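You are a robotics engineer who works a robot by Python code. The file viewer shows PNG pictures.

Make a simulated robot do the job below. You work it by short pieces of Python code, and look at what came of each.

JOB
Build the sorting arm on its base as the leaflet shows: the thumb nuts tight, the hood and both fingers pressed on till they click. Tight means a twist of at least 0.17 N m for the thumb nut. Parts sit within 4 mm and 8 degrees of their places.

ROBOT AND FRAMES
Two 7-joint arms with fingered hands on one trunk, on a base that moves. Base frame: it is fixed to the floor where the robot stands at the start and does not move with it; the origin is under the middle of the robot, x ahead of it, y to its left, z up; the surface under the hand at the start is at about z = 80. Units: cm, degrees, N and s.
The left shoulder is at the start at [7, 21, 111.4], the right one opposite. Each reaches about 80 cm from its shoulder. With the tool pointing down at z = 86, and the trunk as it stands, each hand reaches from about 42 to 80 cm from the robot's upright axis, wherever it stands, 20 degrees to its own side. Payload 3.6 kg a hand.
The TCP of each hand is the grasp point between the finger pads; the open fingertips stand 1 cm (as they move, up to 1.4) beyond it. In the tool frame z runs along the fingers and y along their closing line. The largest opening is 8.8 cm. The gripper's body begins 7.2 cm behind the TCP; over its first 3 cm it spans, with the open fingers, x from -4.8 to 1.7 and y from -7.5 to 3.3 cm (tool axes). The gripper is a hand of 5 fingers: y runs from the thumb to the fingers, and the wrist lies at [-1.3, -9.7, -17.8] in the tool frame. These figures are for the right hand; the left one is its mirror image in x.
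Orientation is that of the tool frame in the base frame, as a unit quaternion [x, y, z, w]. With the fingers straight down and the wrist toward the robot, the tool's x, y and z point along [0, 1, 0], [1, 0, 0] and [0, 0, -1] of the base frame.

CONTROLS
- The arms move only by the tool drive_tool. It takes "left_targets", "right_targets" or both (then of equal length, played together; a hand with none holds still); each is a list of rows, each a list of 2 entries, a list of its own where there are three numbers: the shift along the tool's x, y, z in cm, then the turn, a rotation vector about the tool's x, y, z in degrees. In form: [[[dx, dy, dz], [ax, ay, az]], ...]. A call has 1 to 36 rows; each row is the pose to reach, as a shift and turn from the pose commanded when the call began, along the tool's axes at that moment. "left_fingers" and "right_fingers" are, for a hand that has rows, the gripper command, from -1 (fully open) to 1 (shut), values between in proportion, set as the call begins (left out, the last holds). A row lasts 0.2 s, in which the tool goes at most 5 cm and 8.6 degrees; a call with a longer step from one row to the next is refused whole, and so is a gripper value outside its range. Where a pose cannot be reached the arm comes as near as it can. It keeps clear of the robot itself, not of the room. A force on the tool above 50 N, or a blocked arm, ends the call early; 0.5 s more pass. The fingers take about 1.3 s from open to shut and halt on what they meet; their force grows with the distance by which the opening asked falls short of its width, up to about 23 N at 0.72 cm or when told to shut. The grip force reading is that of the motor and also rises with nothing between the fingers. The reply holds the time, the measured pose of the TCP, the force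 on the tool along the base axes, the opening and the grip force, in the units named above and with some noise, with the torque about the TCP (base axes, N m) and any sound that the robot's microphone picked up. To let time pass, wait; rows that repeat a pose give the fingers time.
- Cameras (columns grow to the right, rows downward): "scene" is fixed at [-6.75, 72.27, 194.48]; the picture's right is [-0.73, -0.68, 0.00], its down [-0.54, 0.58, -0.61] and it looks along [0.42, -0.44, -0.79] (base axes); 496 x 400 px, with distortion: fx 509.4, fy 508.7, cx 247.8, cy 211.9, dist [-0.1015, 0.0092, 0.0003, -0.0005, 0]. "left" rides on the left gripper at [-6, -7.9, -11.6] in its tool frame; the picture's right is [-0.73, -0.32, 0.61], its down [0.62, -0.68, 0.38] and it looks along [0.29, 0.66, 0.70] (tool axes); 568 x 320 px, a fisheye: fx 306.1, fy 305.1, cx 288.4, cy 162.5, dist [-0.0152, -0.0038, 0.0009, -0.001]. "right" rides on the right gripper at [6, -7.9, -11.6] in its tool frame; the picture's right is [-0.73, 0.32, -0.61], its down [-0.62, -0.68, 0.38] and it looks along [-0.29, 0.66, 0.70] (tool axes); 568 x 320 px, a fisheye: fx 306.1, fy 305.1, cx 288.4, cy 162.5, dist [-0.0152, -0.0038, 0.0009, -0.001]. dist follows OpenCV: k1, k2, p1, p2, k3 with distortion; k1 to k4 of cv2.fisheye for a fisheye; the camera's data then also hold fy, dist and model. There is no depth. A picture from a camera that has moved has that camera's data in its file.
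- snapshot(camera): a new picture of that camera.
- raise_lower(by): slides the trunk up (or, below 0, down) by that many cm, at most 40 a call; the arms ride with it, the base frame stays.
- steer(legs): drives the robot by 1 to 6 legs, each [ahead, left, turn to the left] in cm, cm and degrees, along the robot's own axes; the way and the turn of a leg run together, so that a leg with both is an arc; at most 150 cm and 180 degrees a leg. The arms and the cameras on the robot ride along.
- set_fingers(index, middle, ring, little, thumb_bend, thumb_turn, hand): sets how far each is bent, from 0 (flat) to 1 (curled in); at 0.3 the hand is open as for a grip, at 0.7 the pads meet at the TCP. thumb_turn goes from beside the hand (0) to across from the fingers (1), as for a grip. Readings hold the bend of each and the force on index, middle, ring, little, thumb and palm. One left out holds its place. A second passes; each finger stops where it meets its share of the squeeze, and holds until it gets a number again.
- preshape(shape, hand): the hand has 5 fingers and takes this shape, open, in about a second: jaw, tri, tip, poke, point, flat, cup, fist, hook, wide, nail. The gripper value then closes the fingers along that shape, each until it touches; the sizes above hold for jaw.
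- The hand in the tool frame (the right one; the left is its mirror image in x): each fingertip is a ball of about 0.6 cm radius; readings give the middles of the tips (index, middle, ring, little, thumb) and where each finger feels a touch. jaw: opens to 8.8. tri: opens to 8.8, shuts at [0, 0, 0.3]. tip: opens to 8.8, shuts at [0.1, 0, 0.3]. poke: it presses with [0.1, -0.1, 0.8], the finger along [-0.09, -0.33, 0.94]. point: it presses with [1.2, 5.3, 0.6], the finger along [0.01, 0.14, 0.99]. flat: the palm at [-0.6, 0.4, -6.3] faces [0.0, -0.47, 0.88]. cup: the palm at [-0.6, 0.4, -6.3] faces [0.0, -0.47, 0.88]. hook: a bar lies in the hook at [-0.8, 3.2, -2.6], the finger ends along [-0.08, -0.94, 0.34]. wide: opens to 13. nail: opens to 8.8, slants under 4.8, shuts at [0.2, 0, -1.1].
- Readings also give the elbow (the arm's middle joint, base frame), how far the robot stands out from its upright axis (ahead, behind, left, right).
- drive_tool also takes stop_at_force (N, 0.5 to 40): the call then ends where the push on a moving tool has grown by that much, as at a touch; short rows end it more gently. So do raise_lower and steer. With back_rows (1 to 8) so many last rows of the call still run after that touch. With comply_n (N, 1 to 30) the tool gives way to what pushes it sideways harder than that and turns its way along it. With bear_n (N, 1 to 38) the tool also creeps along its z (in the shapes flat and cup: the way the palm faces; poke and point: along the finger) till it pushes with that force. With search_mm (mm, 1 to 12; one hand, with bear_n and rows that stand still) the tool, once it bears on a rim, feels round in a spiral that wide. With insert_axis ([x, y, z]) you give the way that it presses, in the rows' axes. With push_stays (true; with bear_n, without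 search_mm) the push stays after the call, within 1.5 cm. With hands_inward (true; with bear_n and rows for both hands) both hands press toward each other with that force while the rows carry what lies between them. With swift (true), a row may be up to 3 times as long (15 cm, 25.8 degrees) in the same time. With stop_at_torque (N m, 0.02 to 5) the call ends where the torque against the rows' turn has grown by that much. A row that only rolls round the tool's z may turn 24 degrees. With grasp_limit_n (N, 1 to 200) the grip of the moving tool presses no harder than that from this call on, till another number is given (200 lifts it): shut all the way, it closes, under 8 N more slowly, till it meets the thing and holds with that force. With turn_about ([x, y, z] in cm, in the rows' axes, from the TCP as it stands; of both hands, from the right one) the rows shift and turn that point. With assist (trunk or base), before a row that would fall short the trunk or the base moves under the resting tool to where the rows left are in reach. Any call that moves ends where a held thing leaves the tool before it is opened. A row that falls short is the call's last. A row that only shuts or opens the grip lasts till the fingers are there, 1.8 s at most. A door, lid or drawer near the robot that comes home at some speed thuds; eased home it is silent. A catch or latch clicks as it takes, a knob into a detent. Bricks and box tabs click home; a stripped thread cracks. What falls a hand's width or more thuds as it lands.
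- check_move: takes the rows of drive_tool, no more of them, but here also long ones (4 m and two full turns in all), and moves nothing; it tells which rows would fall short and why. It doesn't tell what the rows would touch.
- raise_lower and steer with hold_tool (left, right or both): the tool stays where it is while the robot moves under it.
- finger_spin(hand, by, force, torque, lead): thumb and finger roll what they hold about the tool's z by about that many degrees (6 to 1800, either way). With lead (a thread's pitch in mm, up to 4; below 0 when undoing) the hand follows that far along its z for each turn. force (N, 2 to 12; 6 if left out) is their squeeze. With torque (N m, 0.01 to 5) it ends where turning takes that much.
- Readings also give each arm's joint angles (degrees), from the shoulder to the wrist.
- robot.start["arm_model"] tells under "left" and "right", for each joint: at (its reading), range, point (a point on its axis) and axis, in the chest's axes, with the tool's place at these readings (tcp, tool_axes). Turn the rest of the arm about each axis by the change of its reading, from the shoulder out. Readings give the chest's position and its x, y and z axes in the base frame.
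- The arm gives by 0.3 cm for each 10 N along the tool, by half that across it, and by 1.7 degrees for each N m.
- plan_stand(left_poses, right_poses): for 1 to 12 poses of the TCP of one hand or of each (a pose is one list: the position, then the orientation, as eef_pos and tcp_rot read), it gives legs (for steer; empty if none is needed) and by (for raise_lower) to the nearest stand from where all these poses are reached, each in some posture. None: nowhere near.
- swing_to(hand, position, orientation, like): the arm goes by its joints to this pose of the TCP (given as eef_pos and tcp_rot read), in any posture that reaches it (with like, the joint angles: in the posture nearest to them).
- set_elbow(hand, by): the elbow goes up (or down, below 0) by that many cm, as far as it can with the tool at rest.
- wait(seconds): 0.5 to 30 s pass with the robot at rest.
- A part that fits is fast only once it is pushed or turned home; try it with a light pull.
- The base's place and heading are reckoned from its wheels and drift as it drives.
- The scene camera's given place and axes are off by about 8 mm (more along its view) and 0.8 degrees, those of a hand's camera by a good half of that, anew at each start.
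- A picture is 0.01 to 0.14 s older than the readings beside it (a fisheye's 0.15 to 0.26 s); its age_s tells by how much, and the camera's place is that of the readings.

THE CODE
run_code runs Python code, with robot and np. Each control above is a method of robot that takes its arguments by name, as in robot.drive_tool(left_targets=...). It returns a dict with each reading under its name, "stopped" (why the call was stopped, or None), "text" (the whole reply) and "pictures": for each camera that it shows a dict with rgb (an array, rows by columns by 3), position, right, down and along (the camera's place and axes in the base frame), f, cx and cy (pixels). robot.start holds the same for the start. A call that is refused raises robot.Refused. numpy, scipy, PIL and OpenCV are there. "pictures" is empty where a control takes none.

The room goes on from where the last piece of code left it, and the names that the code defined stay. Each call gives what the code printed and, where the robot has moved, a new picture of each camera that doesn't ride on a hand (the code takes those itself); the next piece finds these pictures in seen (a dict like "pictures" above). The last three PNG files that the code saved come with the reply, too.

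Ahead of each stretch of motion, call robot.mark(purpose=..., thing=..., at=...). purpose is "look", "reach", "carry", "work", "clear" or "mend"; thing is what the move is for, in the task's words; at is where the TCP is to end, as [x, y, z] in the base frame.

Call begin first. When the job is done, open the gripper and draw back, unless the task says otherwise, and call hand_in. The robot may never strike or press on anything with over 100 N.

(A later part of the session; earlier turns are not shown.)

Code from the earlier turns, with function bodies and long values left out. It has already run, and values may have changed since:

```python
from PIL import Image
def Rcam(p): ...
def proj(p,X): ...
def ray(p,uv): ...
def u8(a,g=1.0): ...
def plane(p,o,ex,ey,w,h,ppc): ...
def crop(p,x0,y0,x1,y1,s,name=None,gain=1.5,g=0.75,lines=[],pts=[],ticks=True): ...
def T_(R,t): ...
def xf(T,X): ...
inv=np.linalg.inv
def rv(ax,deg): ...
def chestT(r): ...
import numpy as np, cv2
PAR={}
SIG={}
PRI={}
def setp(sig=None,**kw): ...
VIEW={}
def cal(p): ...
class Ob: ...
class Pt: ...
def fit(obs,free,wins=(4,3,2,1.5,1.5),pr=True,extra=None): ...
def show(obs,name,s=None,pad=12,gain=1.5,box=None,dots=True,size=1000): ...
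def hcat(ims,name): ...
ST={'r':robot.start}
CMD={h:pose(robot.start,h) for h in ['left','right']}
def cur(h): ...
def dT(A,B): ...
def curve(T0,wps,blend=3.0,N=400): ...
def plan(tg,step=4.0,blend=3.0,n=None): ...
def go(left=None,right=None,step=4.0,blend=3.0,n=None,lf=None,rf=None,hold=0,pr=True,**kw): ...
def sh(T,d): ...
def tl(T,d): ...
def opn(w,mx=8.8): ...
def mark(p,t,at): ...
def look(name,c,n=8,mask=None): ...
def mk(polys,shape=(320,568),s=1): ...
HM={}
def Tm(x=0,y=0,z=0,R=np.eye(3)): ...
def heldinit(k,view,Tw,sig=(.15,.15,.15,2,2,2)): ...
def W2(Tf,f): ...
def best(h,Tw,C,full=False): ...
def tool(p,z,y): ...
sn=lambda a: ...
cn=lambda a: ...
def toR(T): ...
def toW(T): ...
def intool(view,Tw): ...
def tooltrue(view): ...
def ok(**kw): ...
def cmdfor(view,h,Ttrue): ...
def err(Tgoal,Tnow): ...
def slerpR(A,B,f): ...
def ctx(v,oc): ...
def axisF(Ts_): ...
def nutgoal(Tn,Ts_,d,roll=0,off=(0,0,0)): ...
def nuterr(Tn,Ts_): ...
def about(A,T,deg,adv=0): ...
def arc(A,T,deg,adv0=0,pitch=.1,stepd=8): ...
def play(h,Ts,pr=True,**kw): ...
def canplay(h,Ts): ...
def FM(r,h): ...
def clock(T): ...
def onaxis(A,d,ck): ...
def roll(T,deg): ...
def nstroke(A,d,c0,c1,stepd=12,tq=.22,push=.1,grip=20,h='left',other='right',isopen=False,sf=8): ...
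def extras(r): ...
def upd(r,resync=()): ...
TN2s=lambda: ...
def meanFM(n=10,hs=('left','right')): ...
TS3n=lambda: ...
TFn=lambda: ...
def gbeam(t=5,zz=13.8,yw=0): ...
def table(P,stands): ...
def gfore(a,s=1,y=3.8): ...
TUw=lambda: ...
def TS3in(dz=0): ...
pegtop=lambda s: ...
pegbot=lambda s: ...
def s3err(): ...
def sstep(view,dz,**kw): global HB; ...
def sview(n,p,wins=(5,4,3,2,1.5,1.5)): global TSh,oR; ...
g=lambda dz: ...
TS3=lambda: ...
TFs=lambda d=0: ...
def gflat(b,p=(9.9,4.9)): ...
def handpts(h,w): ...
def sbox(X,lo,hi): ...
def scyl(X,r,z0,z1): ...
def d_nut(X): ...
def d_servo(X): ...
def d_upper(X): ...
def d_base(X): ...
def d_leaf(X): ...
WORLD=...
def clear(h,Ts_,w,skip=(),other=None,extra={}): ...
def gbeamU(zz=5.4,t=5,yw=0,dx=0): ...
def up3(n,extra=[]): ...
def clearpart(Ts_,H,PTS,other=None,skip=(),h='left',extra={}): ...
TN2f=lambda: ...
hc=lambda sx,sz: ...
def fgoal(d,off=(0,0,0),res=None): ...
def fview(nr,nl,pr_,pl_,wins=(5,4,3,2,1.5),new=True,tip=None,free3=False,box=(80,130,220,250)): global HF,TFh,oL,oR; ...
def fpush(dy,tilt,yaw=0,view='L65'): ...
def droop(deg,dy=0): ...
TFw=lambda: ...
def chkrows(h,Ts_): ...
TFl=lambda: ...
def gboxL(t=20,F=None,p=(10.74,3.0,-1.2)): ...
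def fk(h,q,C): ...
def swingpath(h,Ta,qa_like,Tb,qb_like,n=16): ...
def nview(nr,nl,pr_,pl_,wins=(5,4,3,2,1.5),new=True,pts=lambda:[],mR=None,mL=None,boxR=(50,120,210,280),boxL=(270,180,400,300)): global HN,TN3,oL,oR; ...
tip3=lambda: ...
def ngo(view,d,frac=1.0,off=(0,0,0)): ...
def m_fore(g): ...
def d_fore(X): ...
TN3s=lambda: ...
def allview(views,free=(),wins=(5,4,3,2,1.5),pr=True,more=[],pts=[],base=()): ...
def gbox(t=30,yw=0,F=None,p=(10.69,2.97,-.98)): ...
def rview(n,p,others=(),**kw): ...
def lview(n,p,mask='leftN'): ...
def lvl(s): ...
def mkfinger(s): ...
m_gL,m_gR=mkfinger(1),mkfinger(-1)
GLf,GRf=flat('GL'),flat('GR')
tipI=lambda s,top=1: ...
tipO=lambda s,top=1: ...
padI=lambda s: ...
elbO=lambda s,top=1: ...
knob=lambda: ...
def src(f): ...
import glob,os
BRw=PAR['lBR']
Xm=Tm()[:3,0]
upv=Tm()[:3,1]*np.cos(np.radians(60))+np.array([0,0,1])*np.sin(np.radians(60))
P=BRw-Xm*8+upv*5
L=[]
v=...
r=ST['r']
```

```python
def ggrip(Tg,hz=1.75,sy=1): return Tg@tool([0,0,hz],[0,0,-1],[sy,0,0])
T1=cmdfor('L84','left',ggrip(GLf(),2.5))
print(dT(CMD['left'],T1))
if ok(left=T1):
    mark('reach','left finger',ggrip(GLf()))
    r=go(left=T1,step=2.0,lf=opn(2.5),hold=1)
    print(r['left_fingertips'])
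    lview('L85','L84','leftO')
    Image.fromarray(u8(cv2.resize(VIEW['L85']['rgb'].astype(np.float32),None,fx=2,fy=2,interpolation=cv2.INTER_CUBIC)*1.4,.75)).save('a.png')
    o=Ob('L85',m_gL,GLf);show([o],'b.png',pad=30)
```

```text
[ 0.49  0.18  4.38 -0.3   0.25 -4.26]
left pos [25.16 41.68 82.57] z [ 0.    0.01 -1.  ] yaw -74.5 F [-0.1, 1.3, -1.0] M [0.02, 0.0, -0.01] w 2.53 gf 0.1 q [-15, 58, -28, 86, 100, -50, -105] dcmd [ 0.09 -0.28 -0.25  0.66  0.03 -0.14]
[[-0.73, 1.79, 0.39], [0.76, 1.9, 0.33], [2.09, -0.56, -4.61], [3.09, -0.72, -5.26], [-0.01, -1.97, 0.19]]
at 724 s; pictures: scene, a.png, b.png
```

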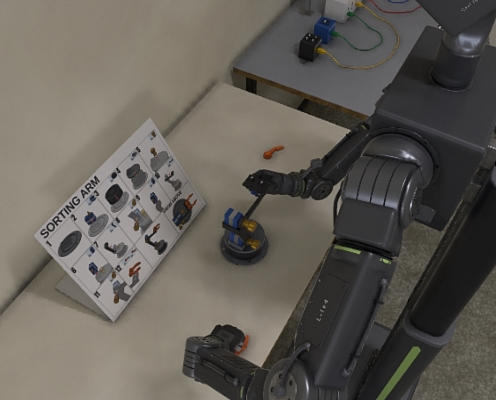

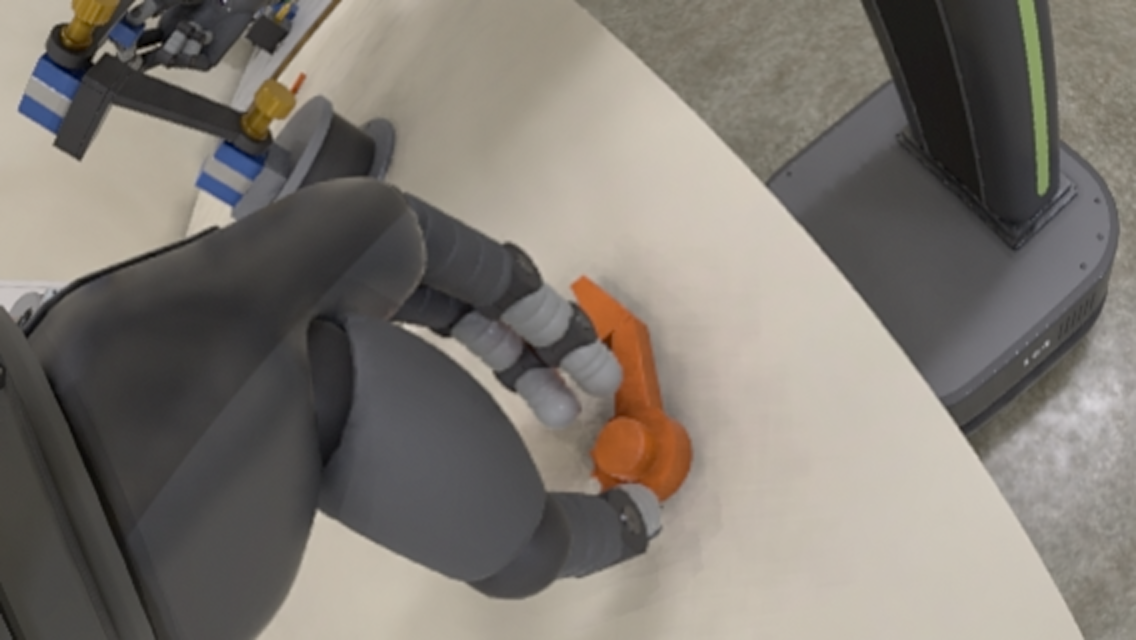

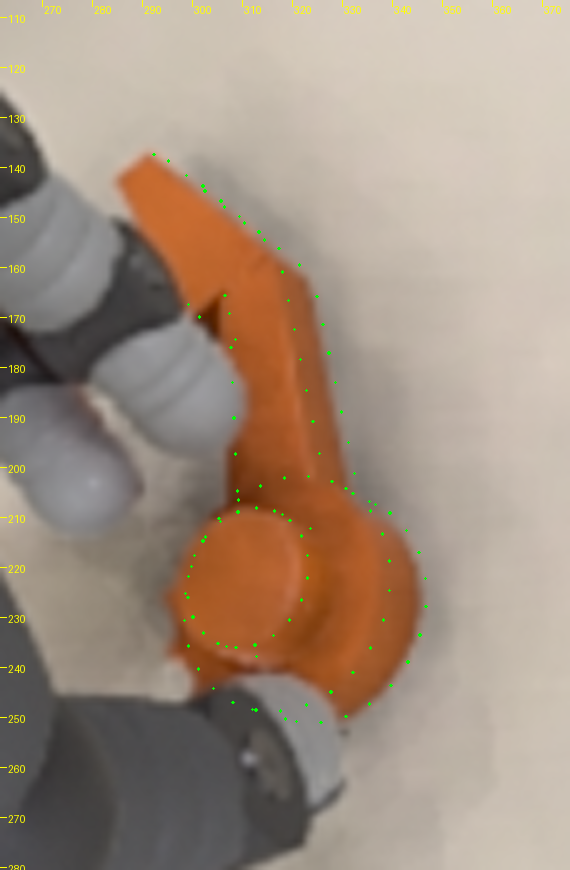

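```python
HM['leftG']=HM['leftO'].copy()
HM['leftG']|=mk([[(520,260),(560,290),(600,335),(622,360),(620,395),(590,400),(583,415),(560,432),(520,420),(490,380),(440,330)],[(540,487),(600,488),(615,480),(645,484),(664,505),(662,535),(645,555),(540,590)]],s=2)
VIEW['L85']['mask']=HM['leftG']
obs=[Ob('L84',m_gL,GLf),Ob('L85',m_gL,GLf)]
for k in ['gh','gp','GL']: print(k,SIG[k],PRI[k])
setp([.05,.08,.05,.1,.08],gh=PAR['gh']);setp(.08,gp=PAR['gp']);setp([.2,.2,1.5],GL=PAR['GL'])
fit(obs+ctx('L85',[]) ,['v_L85','GL','gh','gp'],wins=(3,2,1.5,1.2))
print(PAR['v_L85'],PAR['v_L84'])
print(intool('L85',GLf()).round(3))
show([obs[1]],'b.png',pad=20)
```

```text
gh [0.1 0.2 0.1 0.2 0.2] [1.22 0.85 0.72 1.6  0.75]
gp [0.2  0.15 0.15 0.2  0.15 0.15 0.15 0.15 0.15] [ 6.35 -0.3  -0.85  3.7  -1.6  -0.95  1.15  0.1  -0.9 ]
GL [0.5 0.5 4. ] [ 25.3  41.3 -72.7]
L84:103/0.18 L85:77/0.22 L85:57/0.23 L85:15/0.42 L85:15/0.69 L85:7/0.50 L85:70/0.53
  GL [ 25.33  41.25 -74.9 ] +- [0.02 0.02 0.51]
  gh [1.25 0.83 0.74 1.48 0.73] +- [0.01 0.05 0.01 0.04 0.04]
  gp [ 6.13 -0.5  -1.03  3.59 -1.76 -0.98  1.14  0.11 -0.94] +- [0.05 0.04 0.05 0.04 0.04 0.05 0.07 0.05 0.03]
[ 0.18 -0.26 -0.26  0.24  0.09 -0.58] [ 0.13 -0.23 -0.19  0.25  0.09 -0.15]
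[[-0.01  1.   -0.01  0.09]
 [ 1.    0.01 -0.    0.2 ]
 [-0.   -0.01 -1.    2.43]
 [ 0.    0.    0.    1.  ]]
at 724 s; pictures: b.png
```

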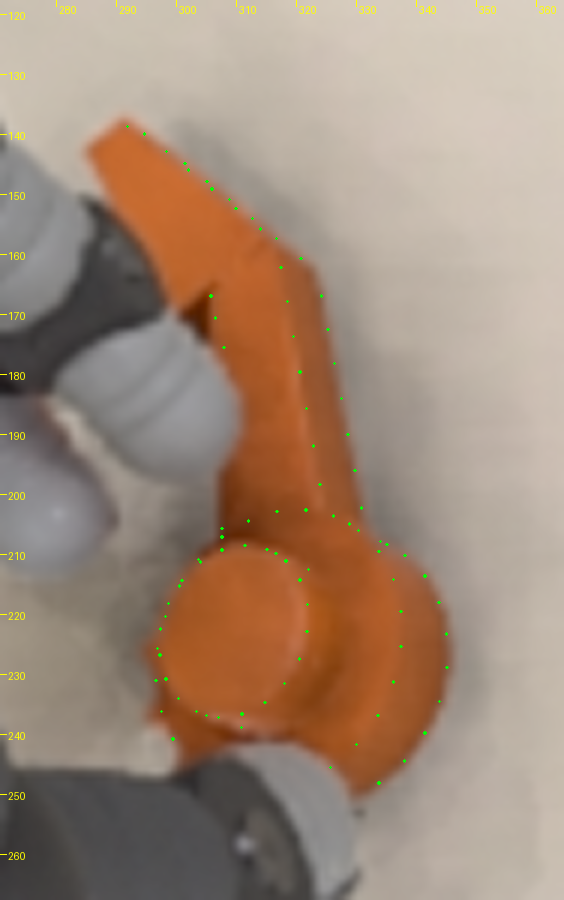

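```python
T2=cmdfor('L85','left',tl(ggrip(GLf(),1.68),[0,-.04,0]))
print(dT(CMD['left'],T2))
r=go(left=T2,n=3,stop_at_force=2.5)
print(r['left_fingertips'])
r=go(left=CMD['left'],n=1,lf=1,grasp_limit_n=10)
print(r['left_fingertips'],r['left_finger forces'])
lview('L86','L85','leftO')
crop(VIEW['L86'],250,110,370,280,6,'a.png',gain=1.4)
```

```text
[ 0.08  0.16  0.75 -0.04  0.33  0.48]
left pos [25.36 41.46 81.88] z [ 0.01 -0.   -1.  ] yaw -75.1 F [0.2, 0.1, 1.2] M [-0.02, -0.02, 0.01] w 2.53 gf 0.0 q [-14, 56, -28, 84, 100, -50, -107] dcmd [ 0.15 -0.17 -0.3  -0.01 -0.17 -0.04]
  touch [[-1.09, 1.9, 1.05], None, None, None, None] [1.4, 0.0, 0.0, 0.0, 0.0, 0.1]
[[-0.73, 1.79, 0.39], [0.76, 1.9, 0.33], [2.09, -0.56, -4.61], [3.09, -0.72, -5.26], [-0.01, -1.97, 0.19]]
left pos [25.38 41.44 81.88] z [ 0.01 -0.   -1.  ] yaw -74.9 F [0.07, -0.04, 1.53] M [0.02, 0.01, 0.0] w 0.95 gf 7.7 q [-14, 56, -28, 84, 100, -50, -107] dcmd [ 0.16 -0.15 -0.3   0.1  -0.15 -0.16]
  touch [None, [0.5, 0.17, 0.56], None, None, [-0.04, -1.02, 0.42]] [0.3, 1.6, 0.1, 0.1, 0.9, 0.0]
[[-0.73, 1.05, 0.28], [0.66, 0.48, 0.32], [2.09, -0.56, -4.61], [3.09, -0.72, -5.26], [0.07, -1.55, 0.26]] [0.3, 1.6, 0.1, 0.1, 0.9, 0.0]
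at 726 s; pictures: scene, a.png
```

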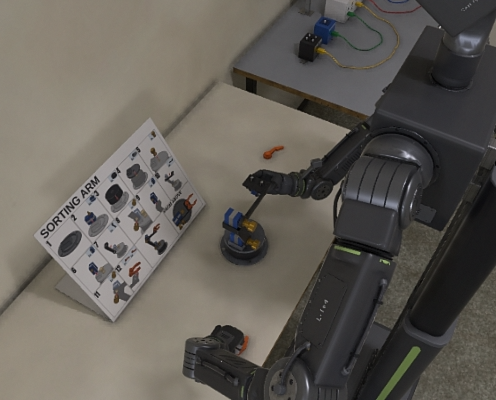

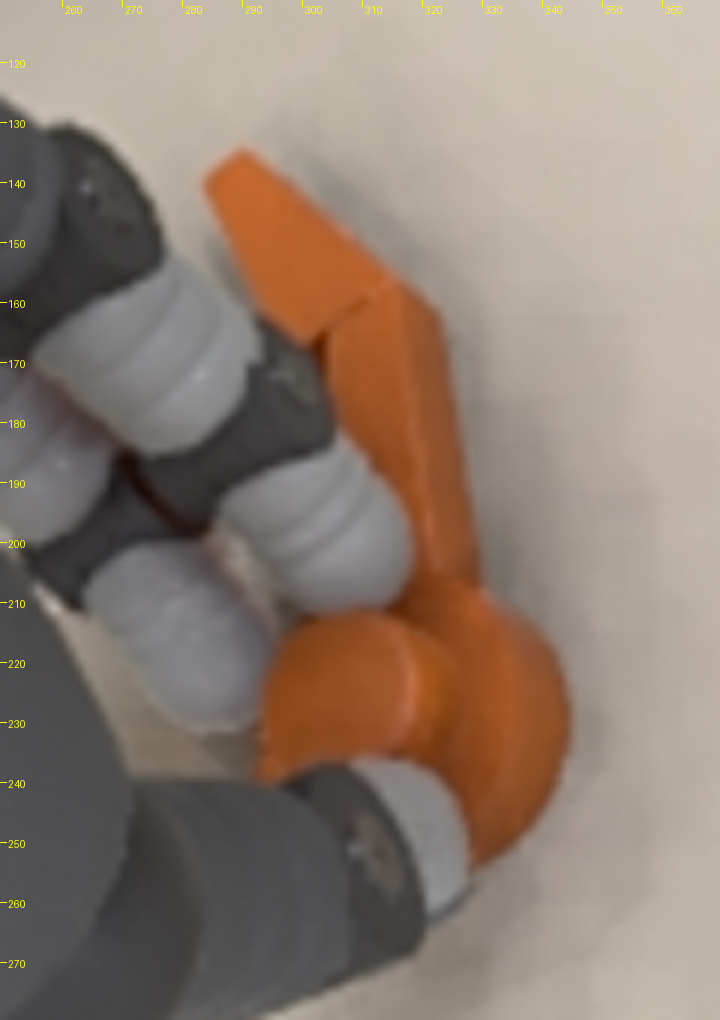

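```python
r=go(left=CMD['left'],n=1,hold=2,lf=1,grasp_limit_n=12)
print(r['left_fingertips'],r['left_finger forces'])
lview('L86','L85','leftO')
crop(VIEW['L86'],250,110,370,280,6,'a.png',gain=1.4)
```

```text
left pos [25.4  41.4  82.01] z [ 0.01 -0.   -1.  ] yaw -74.9 F [0.27, 0.56, 3.48] M [0.01, 0.01, 0.01] w 0.43 gf 5.0 q [-14, 56, -28, 85, 100, -50, -107] dcmd [ 0.17 -0.1  -0.43  0.1  -0.15 -0.16]
  touch [[-0.58, 0.64, 0.39], [0.33, -0.06, 0.57], None, None, [-0.05, -0.74, 0.47]] [6.5, 4.8, 0.0, 0.0, 6.6, 0.0]
[[-0.77, 0.89, 0.41], [0.81, 0.03, 0.07], [2.09, -0.6, -5.44], [3.14, -0.51, -5.92], [0.06, -1.01, 0.21]] [6.5, 4.8, 0.0, 0.0, 6.6, 0.0]
at 727 s; pictures: scene, a.png
```

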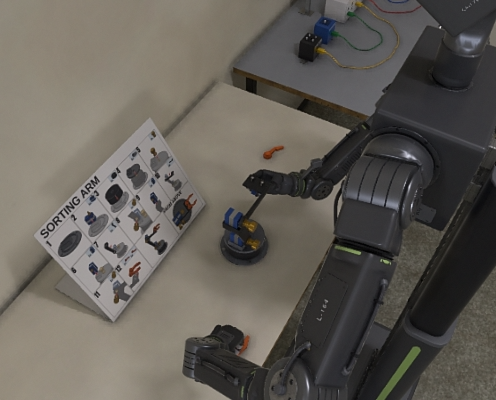

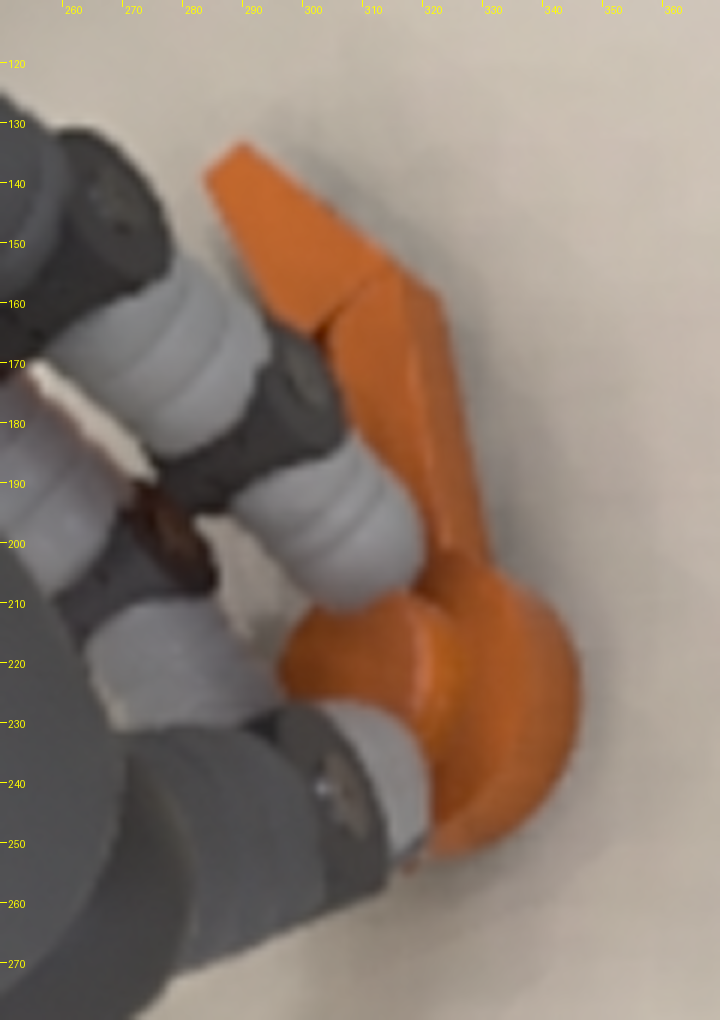

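```python
p=cal('L84');G0=GLf()
def onpl(p,uv,T,z):
    d=T[:3,:3].T@ray(p,uv)[0];o=xf(inv(T),p['position']);return o+d*(z-o[2])/d[2]
for uv in [(330.3,246),(332,254),(337.5,262),(346,266),(351,266.5)]:
    for z in (.8,.4):
        X=onpl(p,uv,G0,z);print(uv,z,round(np.hypot(*X[:2]),2),round(np.degrees(np.arctan2(X[1],X[0]))),end=' | ')
    print()
PAR['GL0']=PAR['GL'].copy()
m=HM['leftO'].copy()|mk([[(255,128),(280,150),(305,178),(321,197),(319,208),(307,212),(297,222),(300,226),(318,228),(323,240),(321,257),(300,266),(250,275),(240,200)]])
VIEW['L86']['mask']=m
setp([.3,.3,4],GL=PAR['GL'])
o=Ob('L86',m_gL,GLf);fit([o]+ctx('L86',[]),['v_L86','GL'],wins=(5,4,3,2,1.5))
print(intool('L86',GLf()).round(3))
I1=show([o],None,pad=20,size=700)
from PIL import Image
I2=Image.fromarray(u8(plane(cal('L84'),xf(G0,[-2,2.5,.78]),G0[:3,0],-G0[:3,1],9,5,90)*1.3))
hcat([I1,I2],'a.png')
```

```text
(330.3, 246) 0.8 1.4 55 | (330.3, 246) 0.4 1.64 53 | 
(332, 254) 0.8 1.36 79 | (332, 254) 0.4 1.55 73 | 
(337.5, 262) 0.8 1.36 109 | (337.5, 262) 0.4 1.47 101 | 
(346, 266) 0.8 1.39 138 | (346, 266) 0.4 1.39 129 | 
(351, 266.5) 0.8 1.44 152 | (351, 266.5) 0.4 1.38 144 | 
L86:54/0.32 L86:56/0.24 L86:16/0.54 L86:22/0.55 L86:9/0.34 L86:81/0.56
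  GL [ 25.16  41.34 -75.17] +- [0.09 0.08 0.33]
[[-0.01  1.   -0.01 -0.17]
 [ 1.    0.01  0.01 -0.07]
 [ 0.01 -0.01 -1.    1.87]
 [ 0.    0.    0.    1.  ]]
at 727 s; pictures: a.png
```

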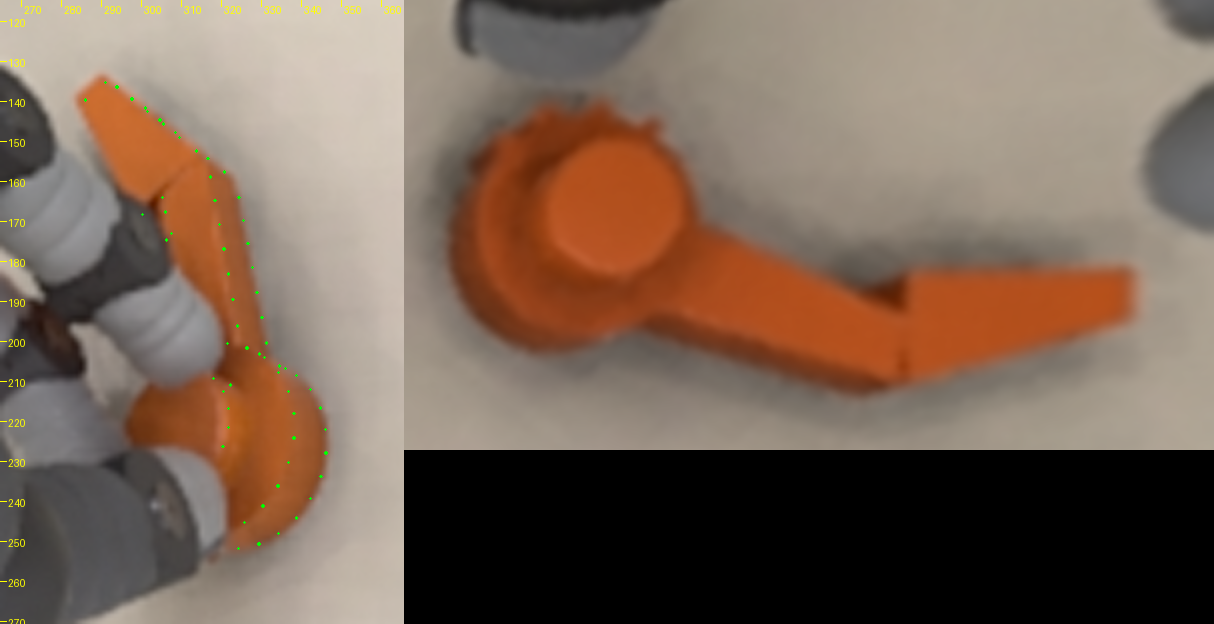

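```python
def hgrip(Tg,phi,hz=.88,tilt=2.):
    T=Tg@tool([0,0,hz],[0,0,-1],[cn(phi),sn(phi),0]);return T@T_(rv([1,0,0],-tilt),[0,0,0])
# check tilt sign: thumb (y<0) must be lower
T=hgrip(np.eye(4),50);print(xf(T,[0,-1.8,.25]),xf(T,[-.73,1.7,.38]))
def seat(s,dz=0): return TFw()@T_(np.eye(3),np.array(pegbot(s)())+[0,0,dz])
C=chestT(ST['r'])
for phi in (40,50,60,75,90):
    print(phi,best('left',toR(hgrip(GLf(),phi)),C,True)[:2],best('left',toR(hgrip(seat(-1),phi)),C,True)[:2],
      clear('left',[toR(hgrip(seat(-1),phi))],2.5,other=(cur('right'),.6),skip=('fore',)))
```

```text
[-1.15 -1.37  0.57] [1.66 0.84 0.56]
40 (54, array([ -6.,  69., -59.,  90.,  -2.,   9.,  39.])) (19, array([ 48.,  37., -88., 125.,  21., -62.,  42.])) {'hand': (1.0, 0, [0.8, 1.8, 0.3], [0.8, 0.9, 0.3])}
50 (51, array([-10.,  69., -57.,  93.,  60.,   7., -16.])) (17, array([  78.,   28., -120.,  127.,   14.,  -63.,   83.])) {'hand': (0.9, 0, [0.8, 1.8, 0.3], [0.8, 0.9, 0.3])}
60 (49, array([-12.,  68., -57.,  95., 107.,  12., -56.])) (12, array([  91.,   14., -135.,  127.,   15.,  -68.,  111.])) {'hand': (0.7, 0, [0.8, 1.8, 0.3], [0.8, 0.9, 0.3])}
75 (45, array([-20.,  65., -49.,  99., -49., -21., 107.])) (6, array([  98.,   -0., -141.,  126.,   25.,  -74.,  136.])) {'hand': (0.7, 0, [0.8, 1.8, 0.3], [0.8, 0.9, 0.3])}
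90 (42, array([-23.,  61., -45., 102., -39., -33., 105.])) (4, array([ 103.,  -11., -143.,  123.,   39.,  -75.,  154.])) {'hand': (0.8, 0, [0.8, 1.8, 0.3], [0.8, 0.9, 0.3])}
at 727 s; pictures: none, as the robot has not moved
```

```python
PHI=45
def c86(T): return cmdfor('L86','left',T)
A=[c86(hgrip(GLf(),0,2.3,0)),c86(hgrip(GLf(),25,2.3,1)),c86(hgrip(GLf(),PHI,1.6))]
B=[c86(hgrip(GLf(),PHI,.88)),c86(hgrip(GLf(),PHI,6)),toR(hgrip(seat(-1,6),PHI)@T_(np.eye(3),[0,-6,0])),toR(hgrip(seat(-1,4),PHI)),toR(hgrip(seat(-1),PHI))]
pl=plan({'left':A+B},4.5,0,n=36)['left']
print(chkrows('left',pl)[:900])
for T in B: print(xf(inv(Tm()),T[:3,3]).round(1))
for ph in (35,55,65):
    B2=[toR(hgrip(seat(-1,4),ph)),toR(hgrip(seat(-1),ph))]
    print(ph,canplay('left',plan({'left':A+B[:3]+B2},4.5,0,n=36)['left']))
```

```text
every row is in reach
left fingertips at the last pose, as now bent (base frame): [[44.0, 9.9, 101.3], [44.1, 11.7, 101.7], [43.8, 12.9, 107.2], [44.4, 13.7, 107.7], [42.9, 11.7, 101.5]]
[-28.6 -13.4   0.4]
[-28.6 -13.5   5.5]
[ 0.9 -6.9 27.2]
[ 5.2 -2.6 25.5]
[ 5.1 -2.3 21.5]
35 True
55 True
65 True
at 727 s; pictures: scene
```

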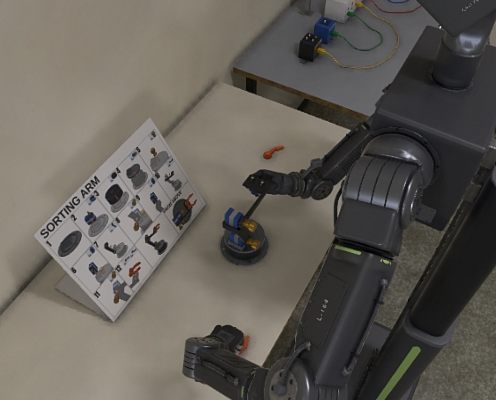

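```python
mark('mend','left finger',hgrip(GLf(),PHI))
T0=CMD['left']
pl=[T0,sh(T0,[0,0,.25]),A[0]]+plan({'left':A},3.6,1.0)['left'][1:]
print(len(pl),canplay('left',pl))
if canplay('left',pl) is True:
    r=play('left',pl+[pl[-1]],left_fingers=opn(3.6),grasp_limit_n=12)
    print(r['left_fingertips'])
    lview('L87','L86','leftO')
    o=Ob('L87',m_gL,GLf)
    I1=show([o],None,pad=30,size=640)
    hcat([Image.fromarray(u8(cv2.resize(VIEW['L87']['rgb'].astype(np.float32),None,fx=2,fy=2,interpolation=cv2.INTER_CUBIC)*1.4,.75)),I1],'a.png')
```

```text
12 True
left pos [25.22 41.8  82.31] z [ 0.04  0.01 -1.  ] yaw -30.8 F [2.8, 6.6, 25.5] M [0.44, 0.42, -0.2] w 3.69 gf 0.0 q [-31, 58, -22, 95, 103, -14, -77] dcmd [ 0.54 -0.11 -1.01  0.81  1.22  0.34]
  touch [None, None, None, None, [0.32, -2.35, 0.71]] [0.1, 0.0, 0.0, 0.0, 36.8, 0.1]
[[-0.71, 2.29, 0.34], [0.81, 2.36, 0.28], [2.05, -0.5, -4.68], [2.98, -0.7, -5.2], [0.36, -2.31, 0.26]]
at 732 s; pictures: scene, a.png
```

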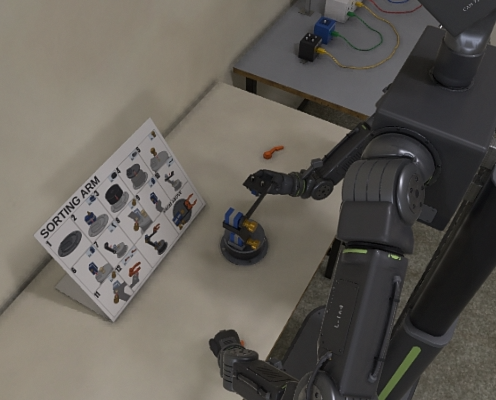

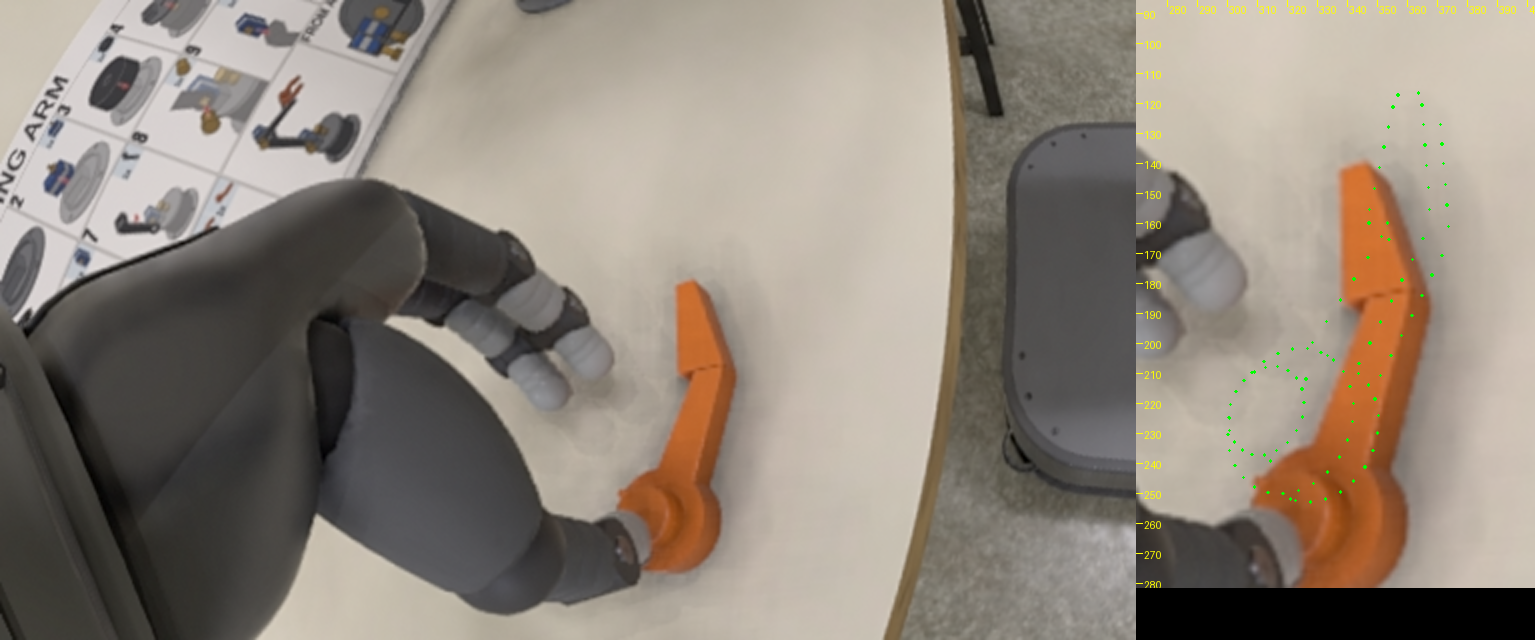

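```python
VIEW['L87']['mask']=HM['leftO'].copy()|mk([[(540,510),(600,520),(625,508),(650,520),(655,545),(640,575),(540,600)]],s=2)
setp([2,2,15],GL=PAR['GL'])
pts=[Pt('L87',W2(GLf,tipI(1)),(337.5,142.5)),Pt('L87',W2(GLf,tipO(1)),(347,140)),Pt('L87',W2(GLf,padI(1)),(338.5,187))]
fit(pts,['GL'],wins=(3,3))
setp([.5,.5,5],GL=PAR['GL'])
o=Ob('L87',m_gL,GLf);fit([o],['v_L87','GL'],wins=(5,4,3,2,1.5))
print(intool('L87',GLf()).round(3),PAR['v_L87'])
show([o],'a.png',pad=20,size=700)
```

```text
L87:2/0.59 L87:2/0.35 L87:2/0.46
  GL [ 23.92  42.51 -59.3 ] +- [0.07 0.03 0.81]
L87:74/0.17
  GL [ 23.7   42.56 -58.77] +- [0.16 0.16 0.35]
[[-0.47  0.88  0.02 -0.  ]
 [ 0.88  0.47  0.03 -2.05]
 [ 0.02  0.04 -1.    1.79]
 [ 0.    0.    0.    1.  ]] [ 0.39 -0.05 -0.22  0.17  0.31 -0.62]
at 732 s; pictures: a.png
```

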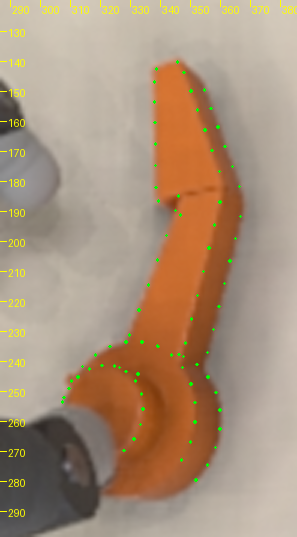

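```python
mark('mend','left finger',hgrip(GLf(),PHI))
T0=CMD['left'];print(dT(T0,cur('left')))
# rows are relative to the commanded pose, which lies about 0.7 cm under the measured one
up=[sh(T0,[0,0,.6]),sh(T0,[0,0,1.2]),sh(T0,[0,0,1.5])]
G=hgrip(GLf(),PHI,2.5);Tg=cmdfor('L87','left',G);Tg[2,3]=up[-1][2,3]-.3
mid=[T_(slerpR(T0,Tg,f),up[-1][:3,3]*(1-f)+Tg[:3,3]*f) for f in (.25,.65,1,1)]
pl=up+mid
print(dT(T0,Tg),canplay('left',pl))
if canplay('left',pl) is True:
    r=play('left',pl)
    print(r['left_fingertips'])
    CMD['left']=cur('left')
    lview('L88','L86','leftO')
    o=Ob('L88',m_gL,GLf)
    I1=show([o],None,pad=30,size=640)
    hcat([Image.fromarray(u8(cv2.resize(VIEW['L88']['rgb'].astype(np.float32),None,fx=2,fy=2,interpolation=cv2.INTER_CUBIC)*1.4,.75)),I1],'a.png')
```

```text
[ 0. -0.  0.  0.  0.  0.]
[  0.07  -1.96  -1.26   0.05  -0.67 -16.94] True
left pos [23.53 42.58 82.65] z [ 0.04 -0.01 -1.  ] yaw -13.9 F [0.2, -0.5, 0.0] M [0.0, 0.01, -0.04] w 3.7 gf 0.1 q [-32, 66, -32, 98, 108, 6, -62] dcmd [-0.27  0.04  0.86 -0.16 -0.96  0.04]
[[-0.71, 2.29, 0.34], [0.81, 2.36, 0.28], [2.05, -0.5, -4.68], [2.98, -0.7, -5.2], [0.05, -2.51, 0.19]]
at 734 s; pictures: scene, a.png
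```

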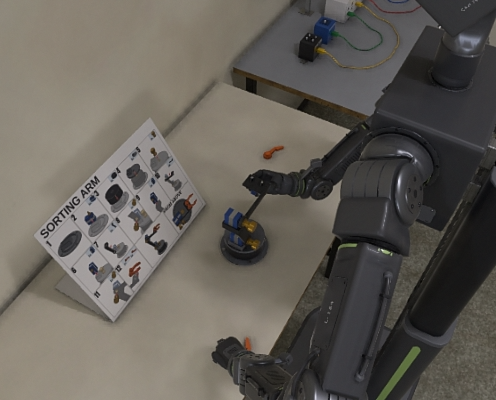

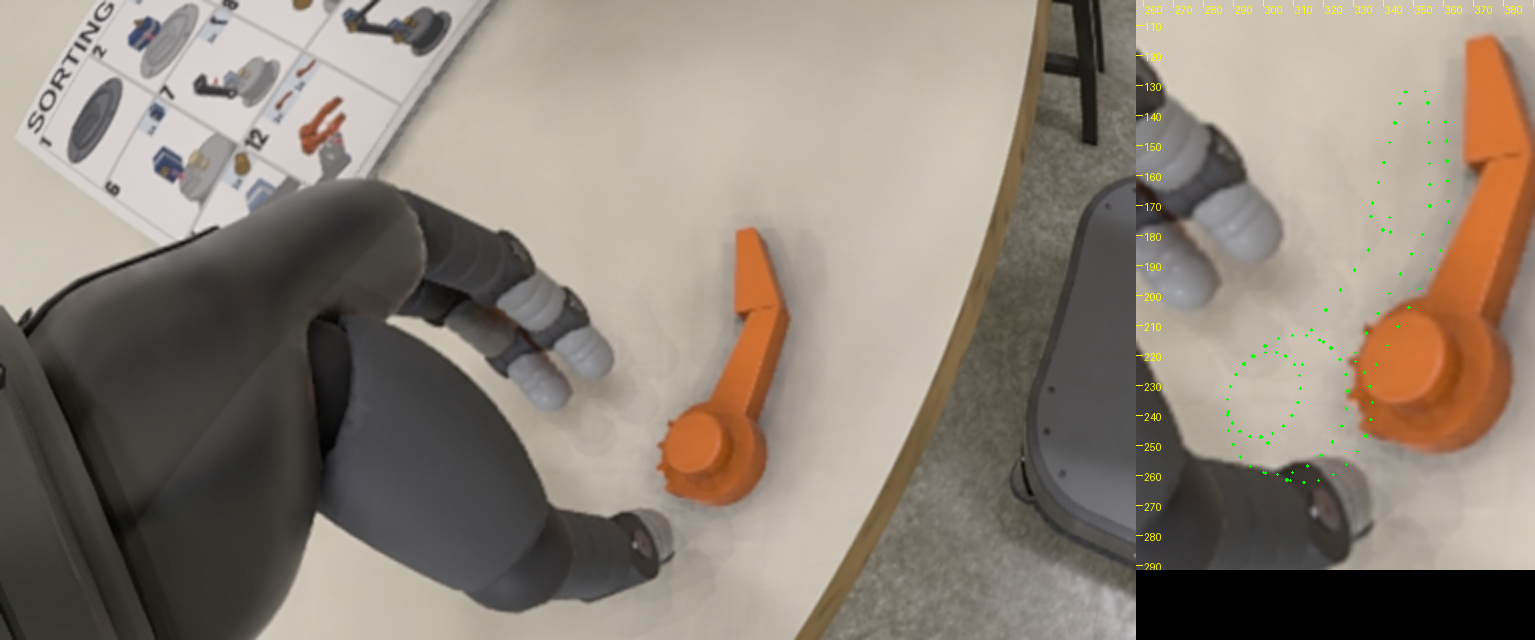

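```python
setp([2,2,15],GL=PAR['GL'])
pts=[Pt('L88',W2(GLf,tipI(1)),(367.5,115)),Pt('L88',W2(GLf,tipO(1)),(376,113.5)),Pt('L88',W2(GLf,padI(1)),(367.5,156)),Pt('L88',W2(GLf,knob),(345,221))]
fit(pts,['GL'],wins=(3,3))
setp([.5,.5,5],GL=PAR['GL'])
o=Ob('L88',m_gL,GLf);fit([o],['v_L88','GL'],wins=(5,4,3,2,1.5))
print(intool('L88',GLf()).round(3),PAR['v_L88'])
show([o],'a.png',pad=20,size=800)
print(dT(CMD['left'],cmdfor('L88','left',hgrip(GLf(),PHI))))
```

```text
L88:2/0.59 L88:2/0.41 L88:2/0.62 L88:2/0.69
  GL [ 22.25  40.45 -47.42] +- [0.02 0.02 0.32]
L88:98/0.26
  GL [ 22.19  40.45 -47.25] +- [0.15 0.15 0.34]
[[-0.55  0.83 -0.02 -1.68]
 [ 0.83  0.55  0.04 -1.07]
 [ 0.05  0.01 -1.    2.26]
 [ 0.    0.    0.    1.  ]] [ 0.31 -0.1  -0.33  0.2   0.23 -0.61]
[ -1.69  -1.04   1.38   0.27   1.66 -11.43]
at 734 s; pictures: a.png
```

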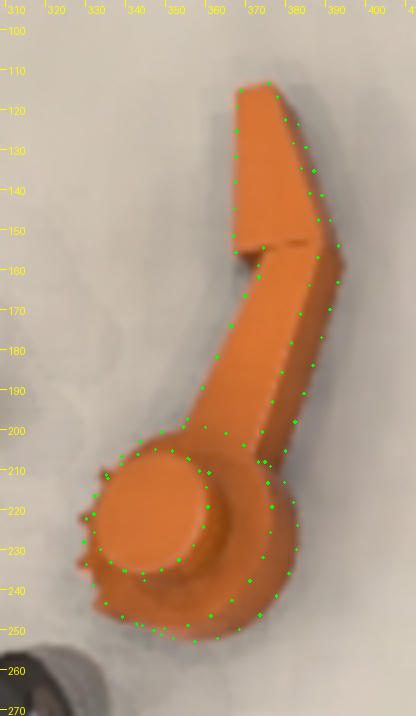

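```python
Tg=cmdfor('L88','left',hgrip(GLf(),PHI,1.95))
if ok(left=Tg):
    r=go(left=Tg,n=3,hold=1)
    lview('L89','L88','leftO')
    setp([.2,.2,2],GL=PAR['GL'])
    o=Ob('L89',m_gL,GLf);fit([o,Ob('L88',m_gL,GLf)],['v_L89','GL'],wins=(5,4,3,2,1.5))
    print(intool('L89',GLf()).round(3),PAR['v_L89'],r['left_fingertips'])
    show([o],'a.png',pad=30,size=800)
    print(dT(CMD['left'],cmdfor('L89','left',hgrip(GLf(),PHI))))
```

```text
left pos [22.05 41.1  82.34] z [ 0.04  0.01 -1.  ] yaw -2.2 F [0.2, -0.6, 0.0] M [0.0, 0.03, 0.01] w 3.7 gf 0.1 q [-30, 67, -42, 103, 124, 23, -70] dcmd [-0.05 -0.11 -0.04 -0.46  0.02 -0.25]
L89:96/0.24 L88:98/0.26
  GL [ 22.19  40.46 -47.39] +- [0.01 0.01 0.17]
[[-0.71  0.7   0.01 -0.31]
 [ 0.7   0.71  0.04 -0.1 ]
 [ 0.03  0.04 -1.    2.1 ]
 [ 0.    0.    0.    1.  ]] [ 0.32  0.17 -0.38 -0.04  0.12 -0.67] [[-0.71, 2.29, 0.34], [0.81, 2.36, 0.28], [2.05, -0.5, -4.68], [2.98, -0.7, -5.2], [0.05, -2.51, 0.19]]
[-0.31 -0.06  1.22  0.46 -0.37  0.46]
at 735 s; pictures: scene, a.png
```

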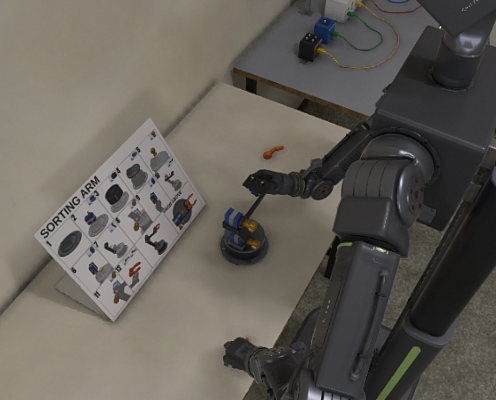

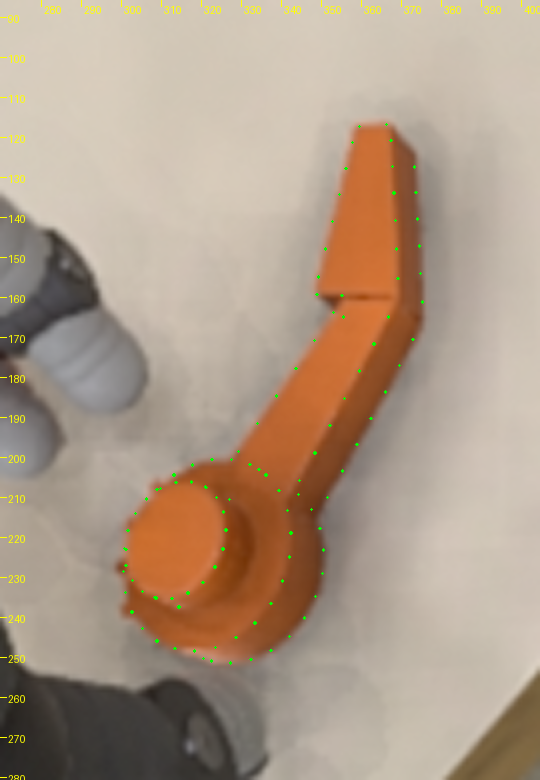

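```python
mark('reach','left finger',hgrip(GLf(),PHI))
Tg=cmdfor('L89','left',hgrip(GLf(),PHI,.80))
pl=[sh(Tg,[0,0,1.0]),sh(Tg,[0,0,.55]),sh(Tg,[0,0,.2]),Tg,Tg]
r=play('left',pl,stop_at_force=2.5)
print(r['left_fingertips'])
lview('L90','L89','leftO')
o=Ob('L90',m_gL,GLf);setp([.03,.03,.3],GL=PAR['GL']);fit([o],['v_L90','GL'],wins=(4,3,2,1.5))
H=intool('L90',GLf());print(H.round(3))
if abs(H[0,3])<.2 and abs(H[1,3])<.25 and H[2,3]<1.05:
    r=go(left=CMD['left'],n=1,hold=6,lf=1,grasp_limit_n=12)
    print(r['left_fingertips'],r['left_finger forces'])
    lview('L91','L90','leftO')
    crop(VIEW['L91'],250,90,390,280,5,'a.png',gain=1.4)
else: show([o],'a.png',pad=30,size=800)
```

```text
left pos [22.09 40.87 81.11] z [ 0.04  0.01 -1.  ] yaw -2.7 F [-0.5, 0.0, 0.0] M [0.02, 0.01, -0.02] w 3.7 gf 0.1 q [-28, 64, -42, 100, 122, 20, -70] dcmd [ 0.01 -0.04 -0.11 -0.45 -0.12 -0.22]
[[-0.71, 2.29, 0.34], [0.81, 2.36, 0.28], [2.05, -0.5, -4.68], [2.98, -0.7, -5.2], [0.05, -2.51, 0.19]]
L90:97/0.29
  GL [ 22.19  40.46 -47.74] +- [0.03 0.03 0.23]
[[-0.71  0.7  -0.    0.12]
 [ 0.7   0.71  0.04  0.08]
 [ 0.03  0.03 -1.    0.84]
 [ 0.    0.    0.    1.  ]]
left pos [22.09 40.88 81.1 ] z [ 0.04  0.01 -1.  ] yaw -2.7 F [0.1, -0.1, 0.14] M [-0.02, 0.03, -0.02] w 1.72 gf 11.7 q [-28, 64, -42, 100, 123, 20, -70] dcmd [ 0.02 -0.04 -0.1  -0.45 -0.12 -0.22]
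  touch [[-0.61, 0.88, 0.29], [0.58, 1.09, 0.35], None, None, [0.1, -1.17, 0.32]] [5.4, 5.8, 0.1, 0.1, 10.4, 0.2]
[[-0.81, 1.29, 0.22], [0.73, 1.38, 0.27], [2.08, -0.48, -5.42], [3.01, -0.51, -5.78], [0.04, -1.57, 0.21]] [5.4, 5.8, 0.1, 0.1, 10.4, 0.2]
at 739 s; pictures: scene, a.png
```

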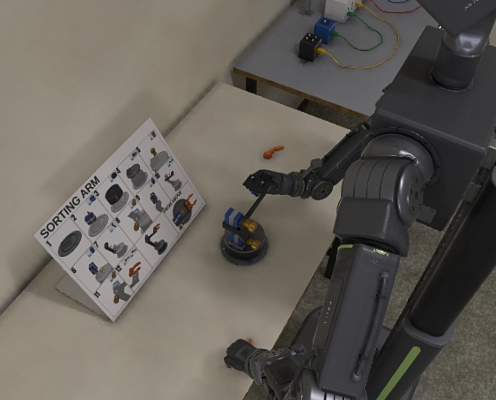

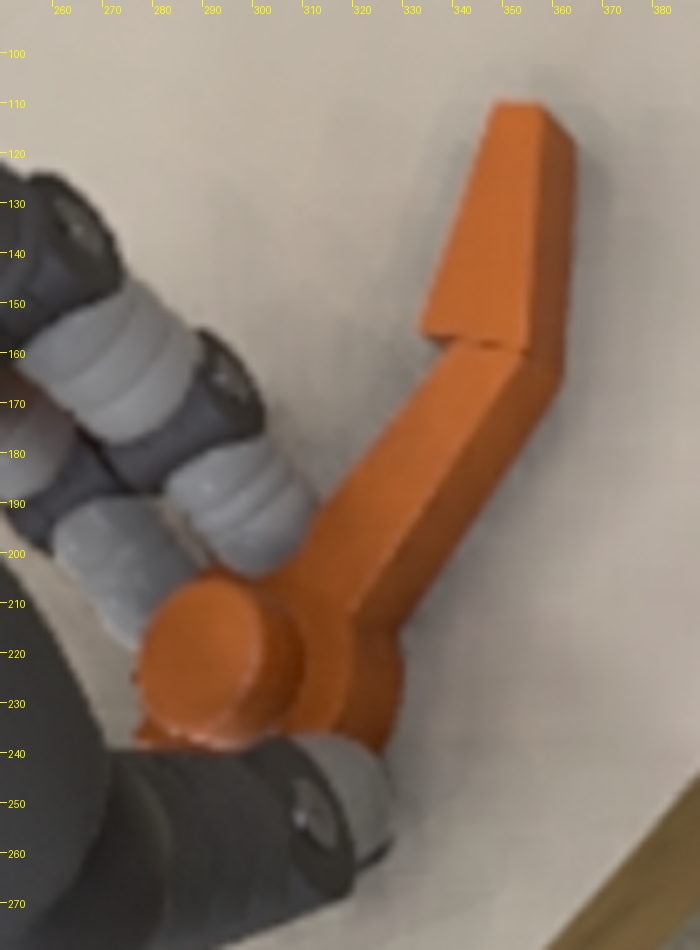

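```python
HM['leftH']=HM['leftO'].copy()
HM['leftH'][150:275,262:345]=False
HM['leftH']|=mk([[(240,120),(262,122),(276,142),(292,153),(304,170),(306,180),(315,190),(310,197),(303,206),(291,204),(282,208),(277,221),(277,237),(300,236),(318,235),(327,240),(330,256),(320,272),(280,285),(240,290)]])
VIEW['L91']['mask']=HM['leftH']
PAR['v_L91']=PAR['v_L90'].copy();PRI['v_L91']=PAR['v_L90'].copy();SIG['v_L91']=np.array([.03,.03,.03,.1,.1,.1])
setp([.3,.3,3],GL=PAR['GL'])
o=Ob('L91',m_gL,GLf);fit([o],['GL'],wins=(5,4,3,2,1.5))
HgL=intool('L91',GLf());print(HgL.round(3))
heldinit('hgl','L91',GLf(),(.15,.15,.15,3,3,3))
I1=show([o],None,pad=20,size=700)
# right camera: platform and pegs
look('R107','right',mask=HM['rightX']);PAR['v_R107']=PAR['v_R106'].copy();PRI['v_R107']=PAR['v_R106'].copy();SIG['v_R107']=np.array([.2,.2,.2,.3,.3,.3])
print(PAR['v_R106'],PAR['v_R105'])
o2=Ob('R107',m_fore,TFw)
I2=show([o2],None,box=(185,140,320,320),s=5)
hcat([I1,I2],'a.png')
```

```text
L91:39/0.39
  GL [ 22.01  40.58 -48.1 ] +- [0.02 0.01 0.41]
[[-0.72  0.69 -0.    0.24]
 [ 0.69  0.72  0.04 -0.11]
 [ 0.03  0.03 -1.    0.83]
 [ 0.    0.    0.    1.  ]]
[-0.32  0.1   0.39 -0.04 -0.25  0.36] [-0.32  0.1   0.39 -0.04 -0.25  0.36]
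at 739 s; pictures: a.png
```

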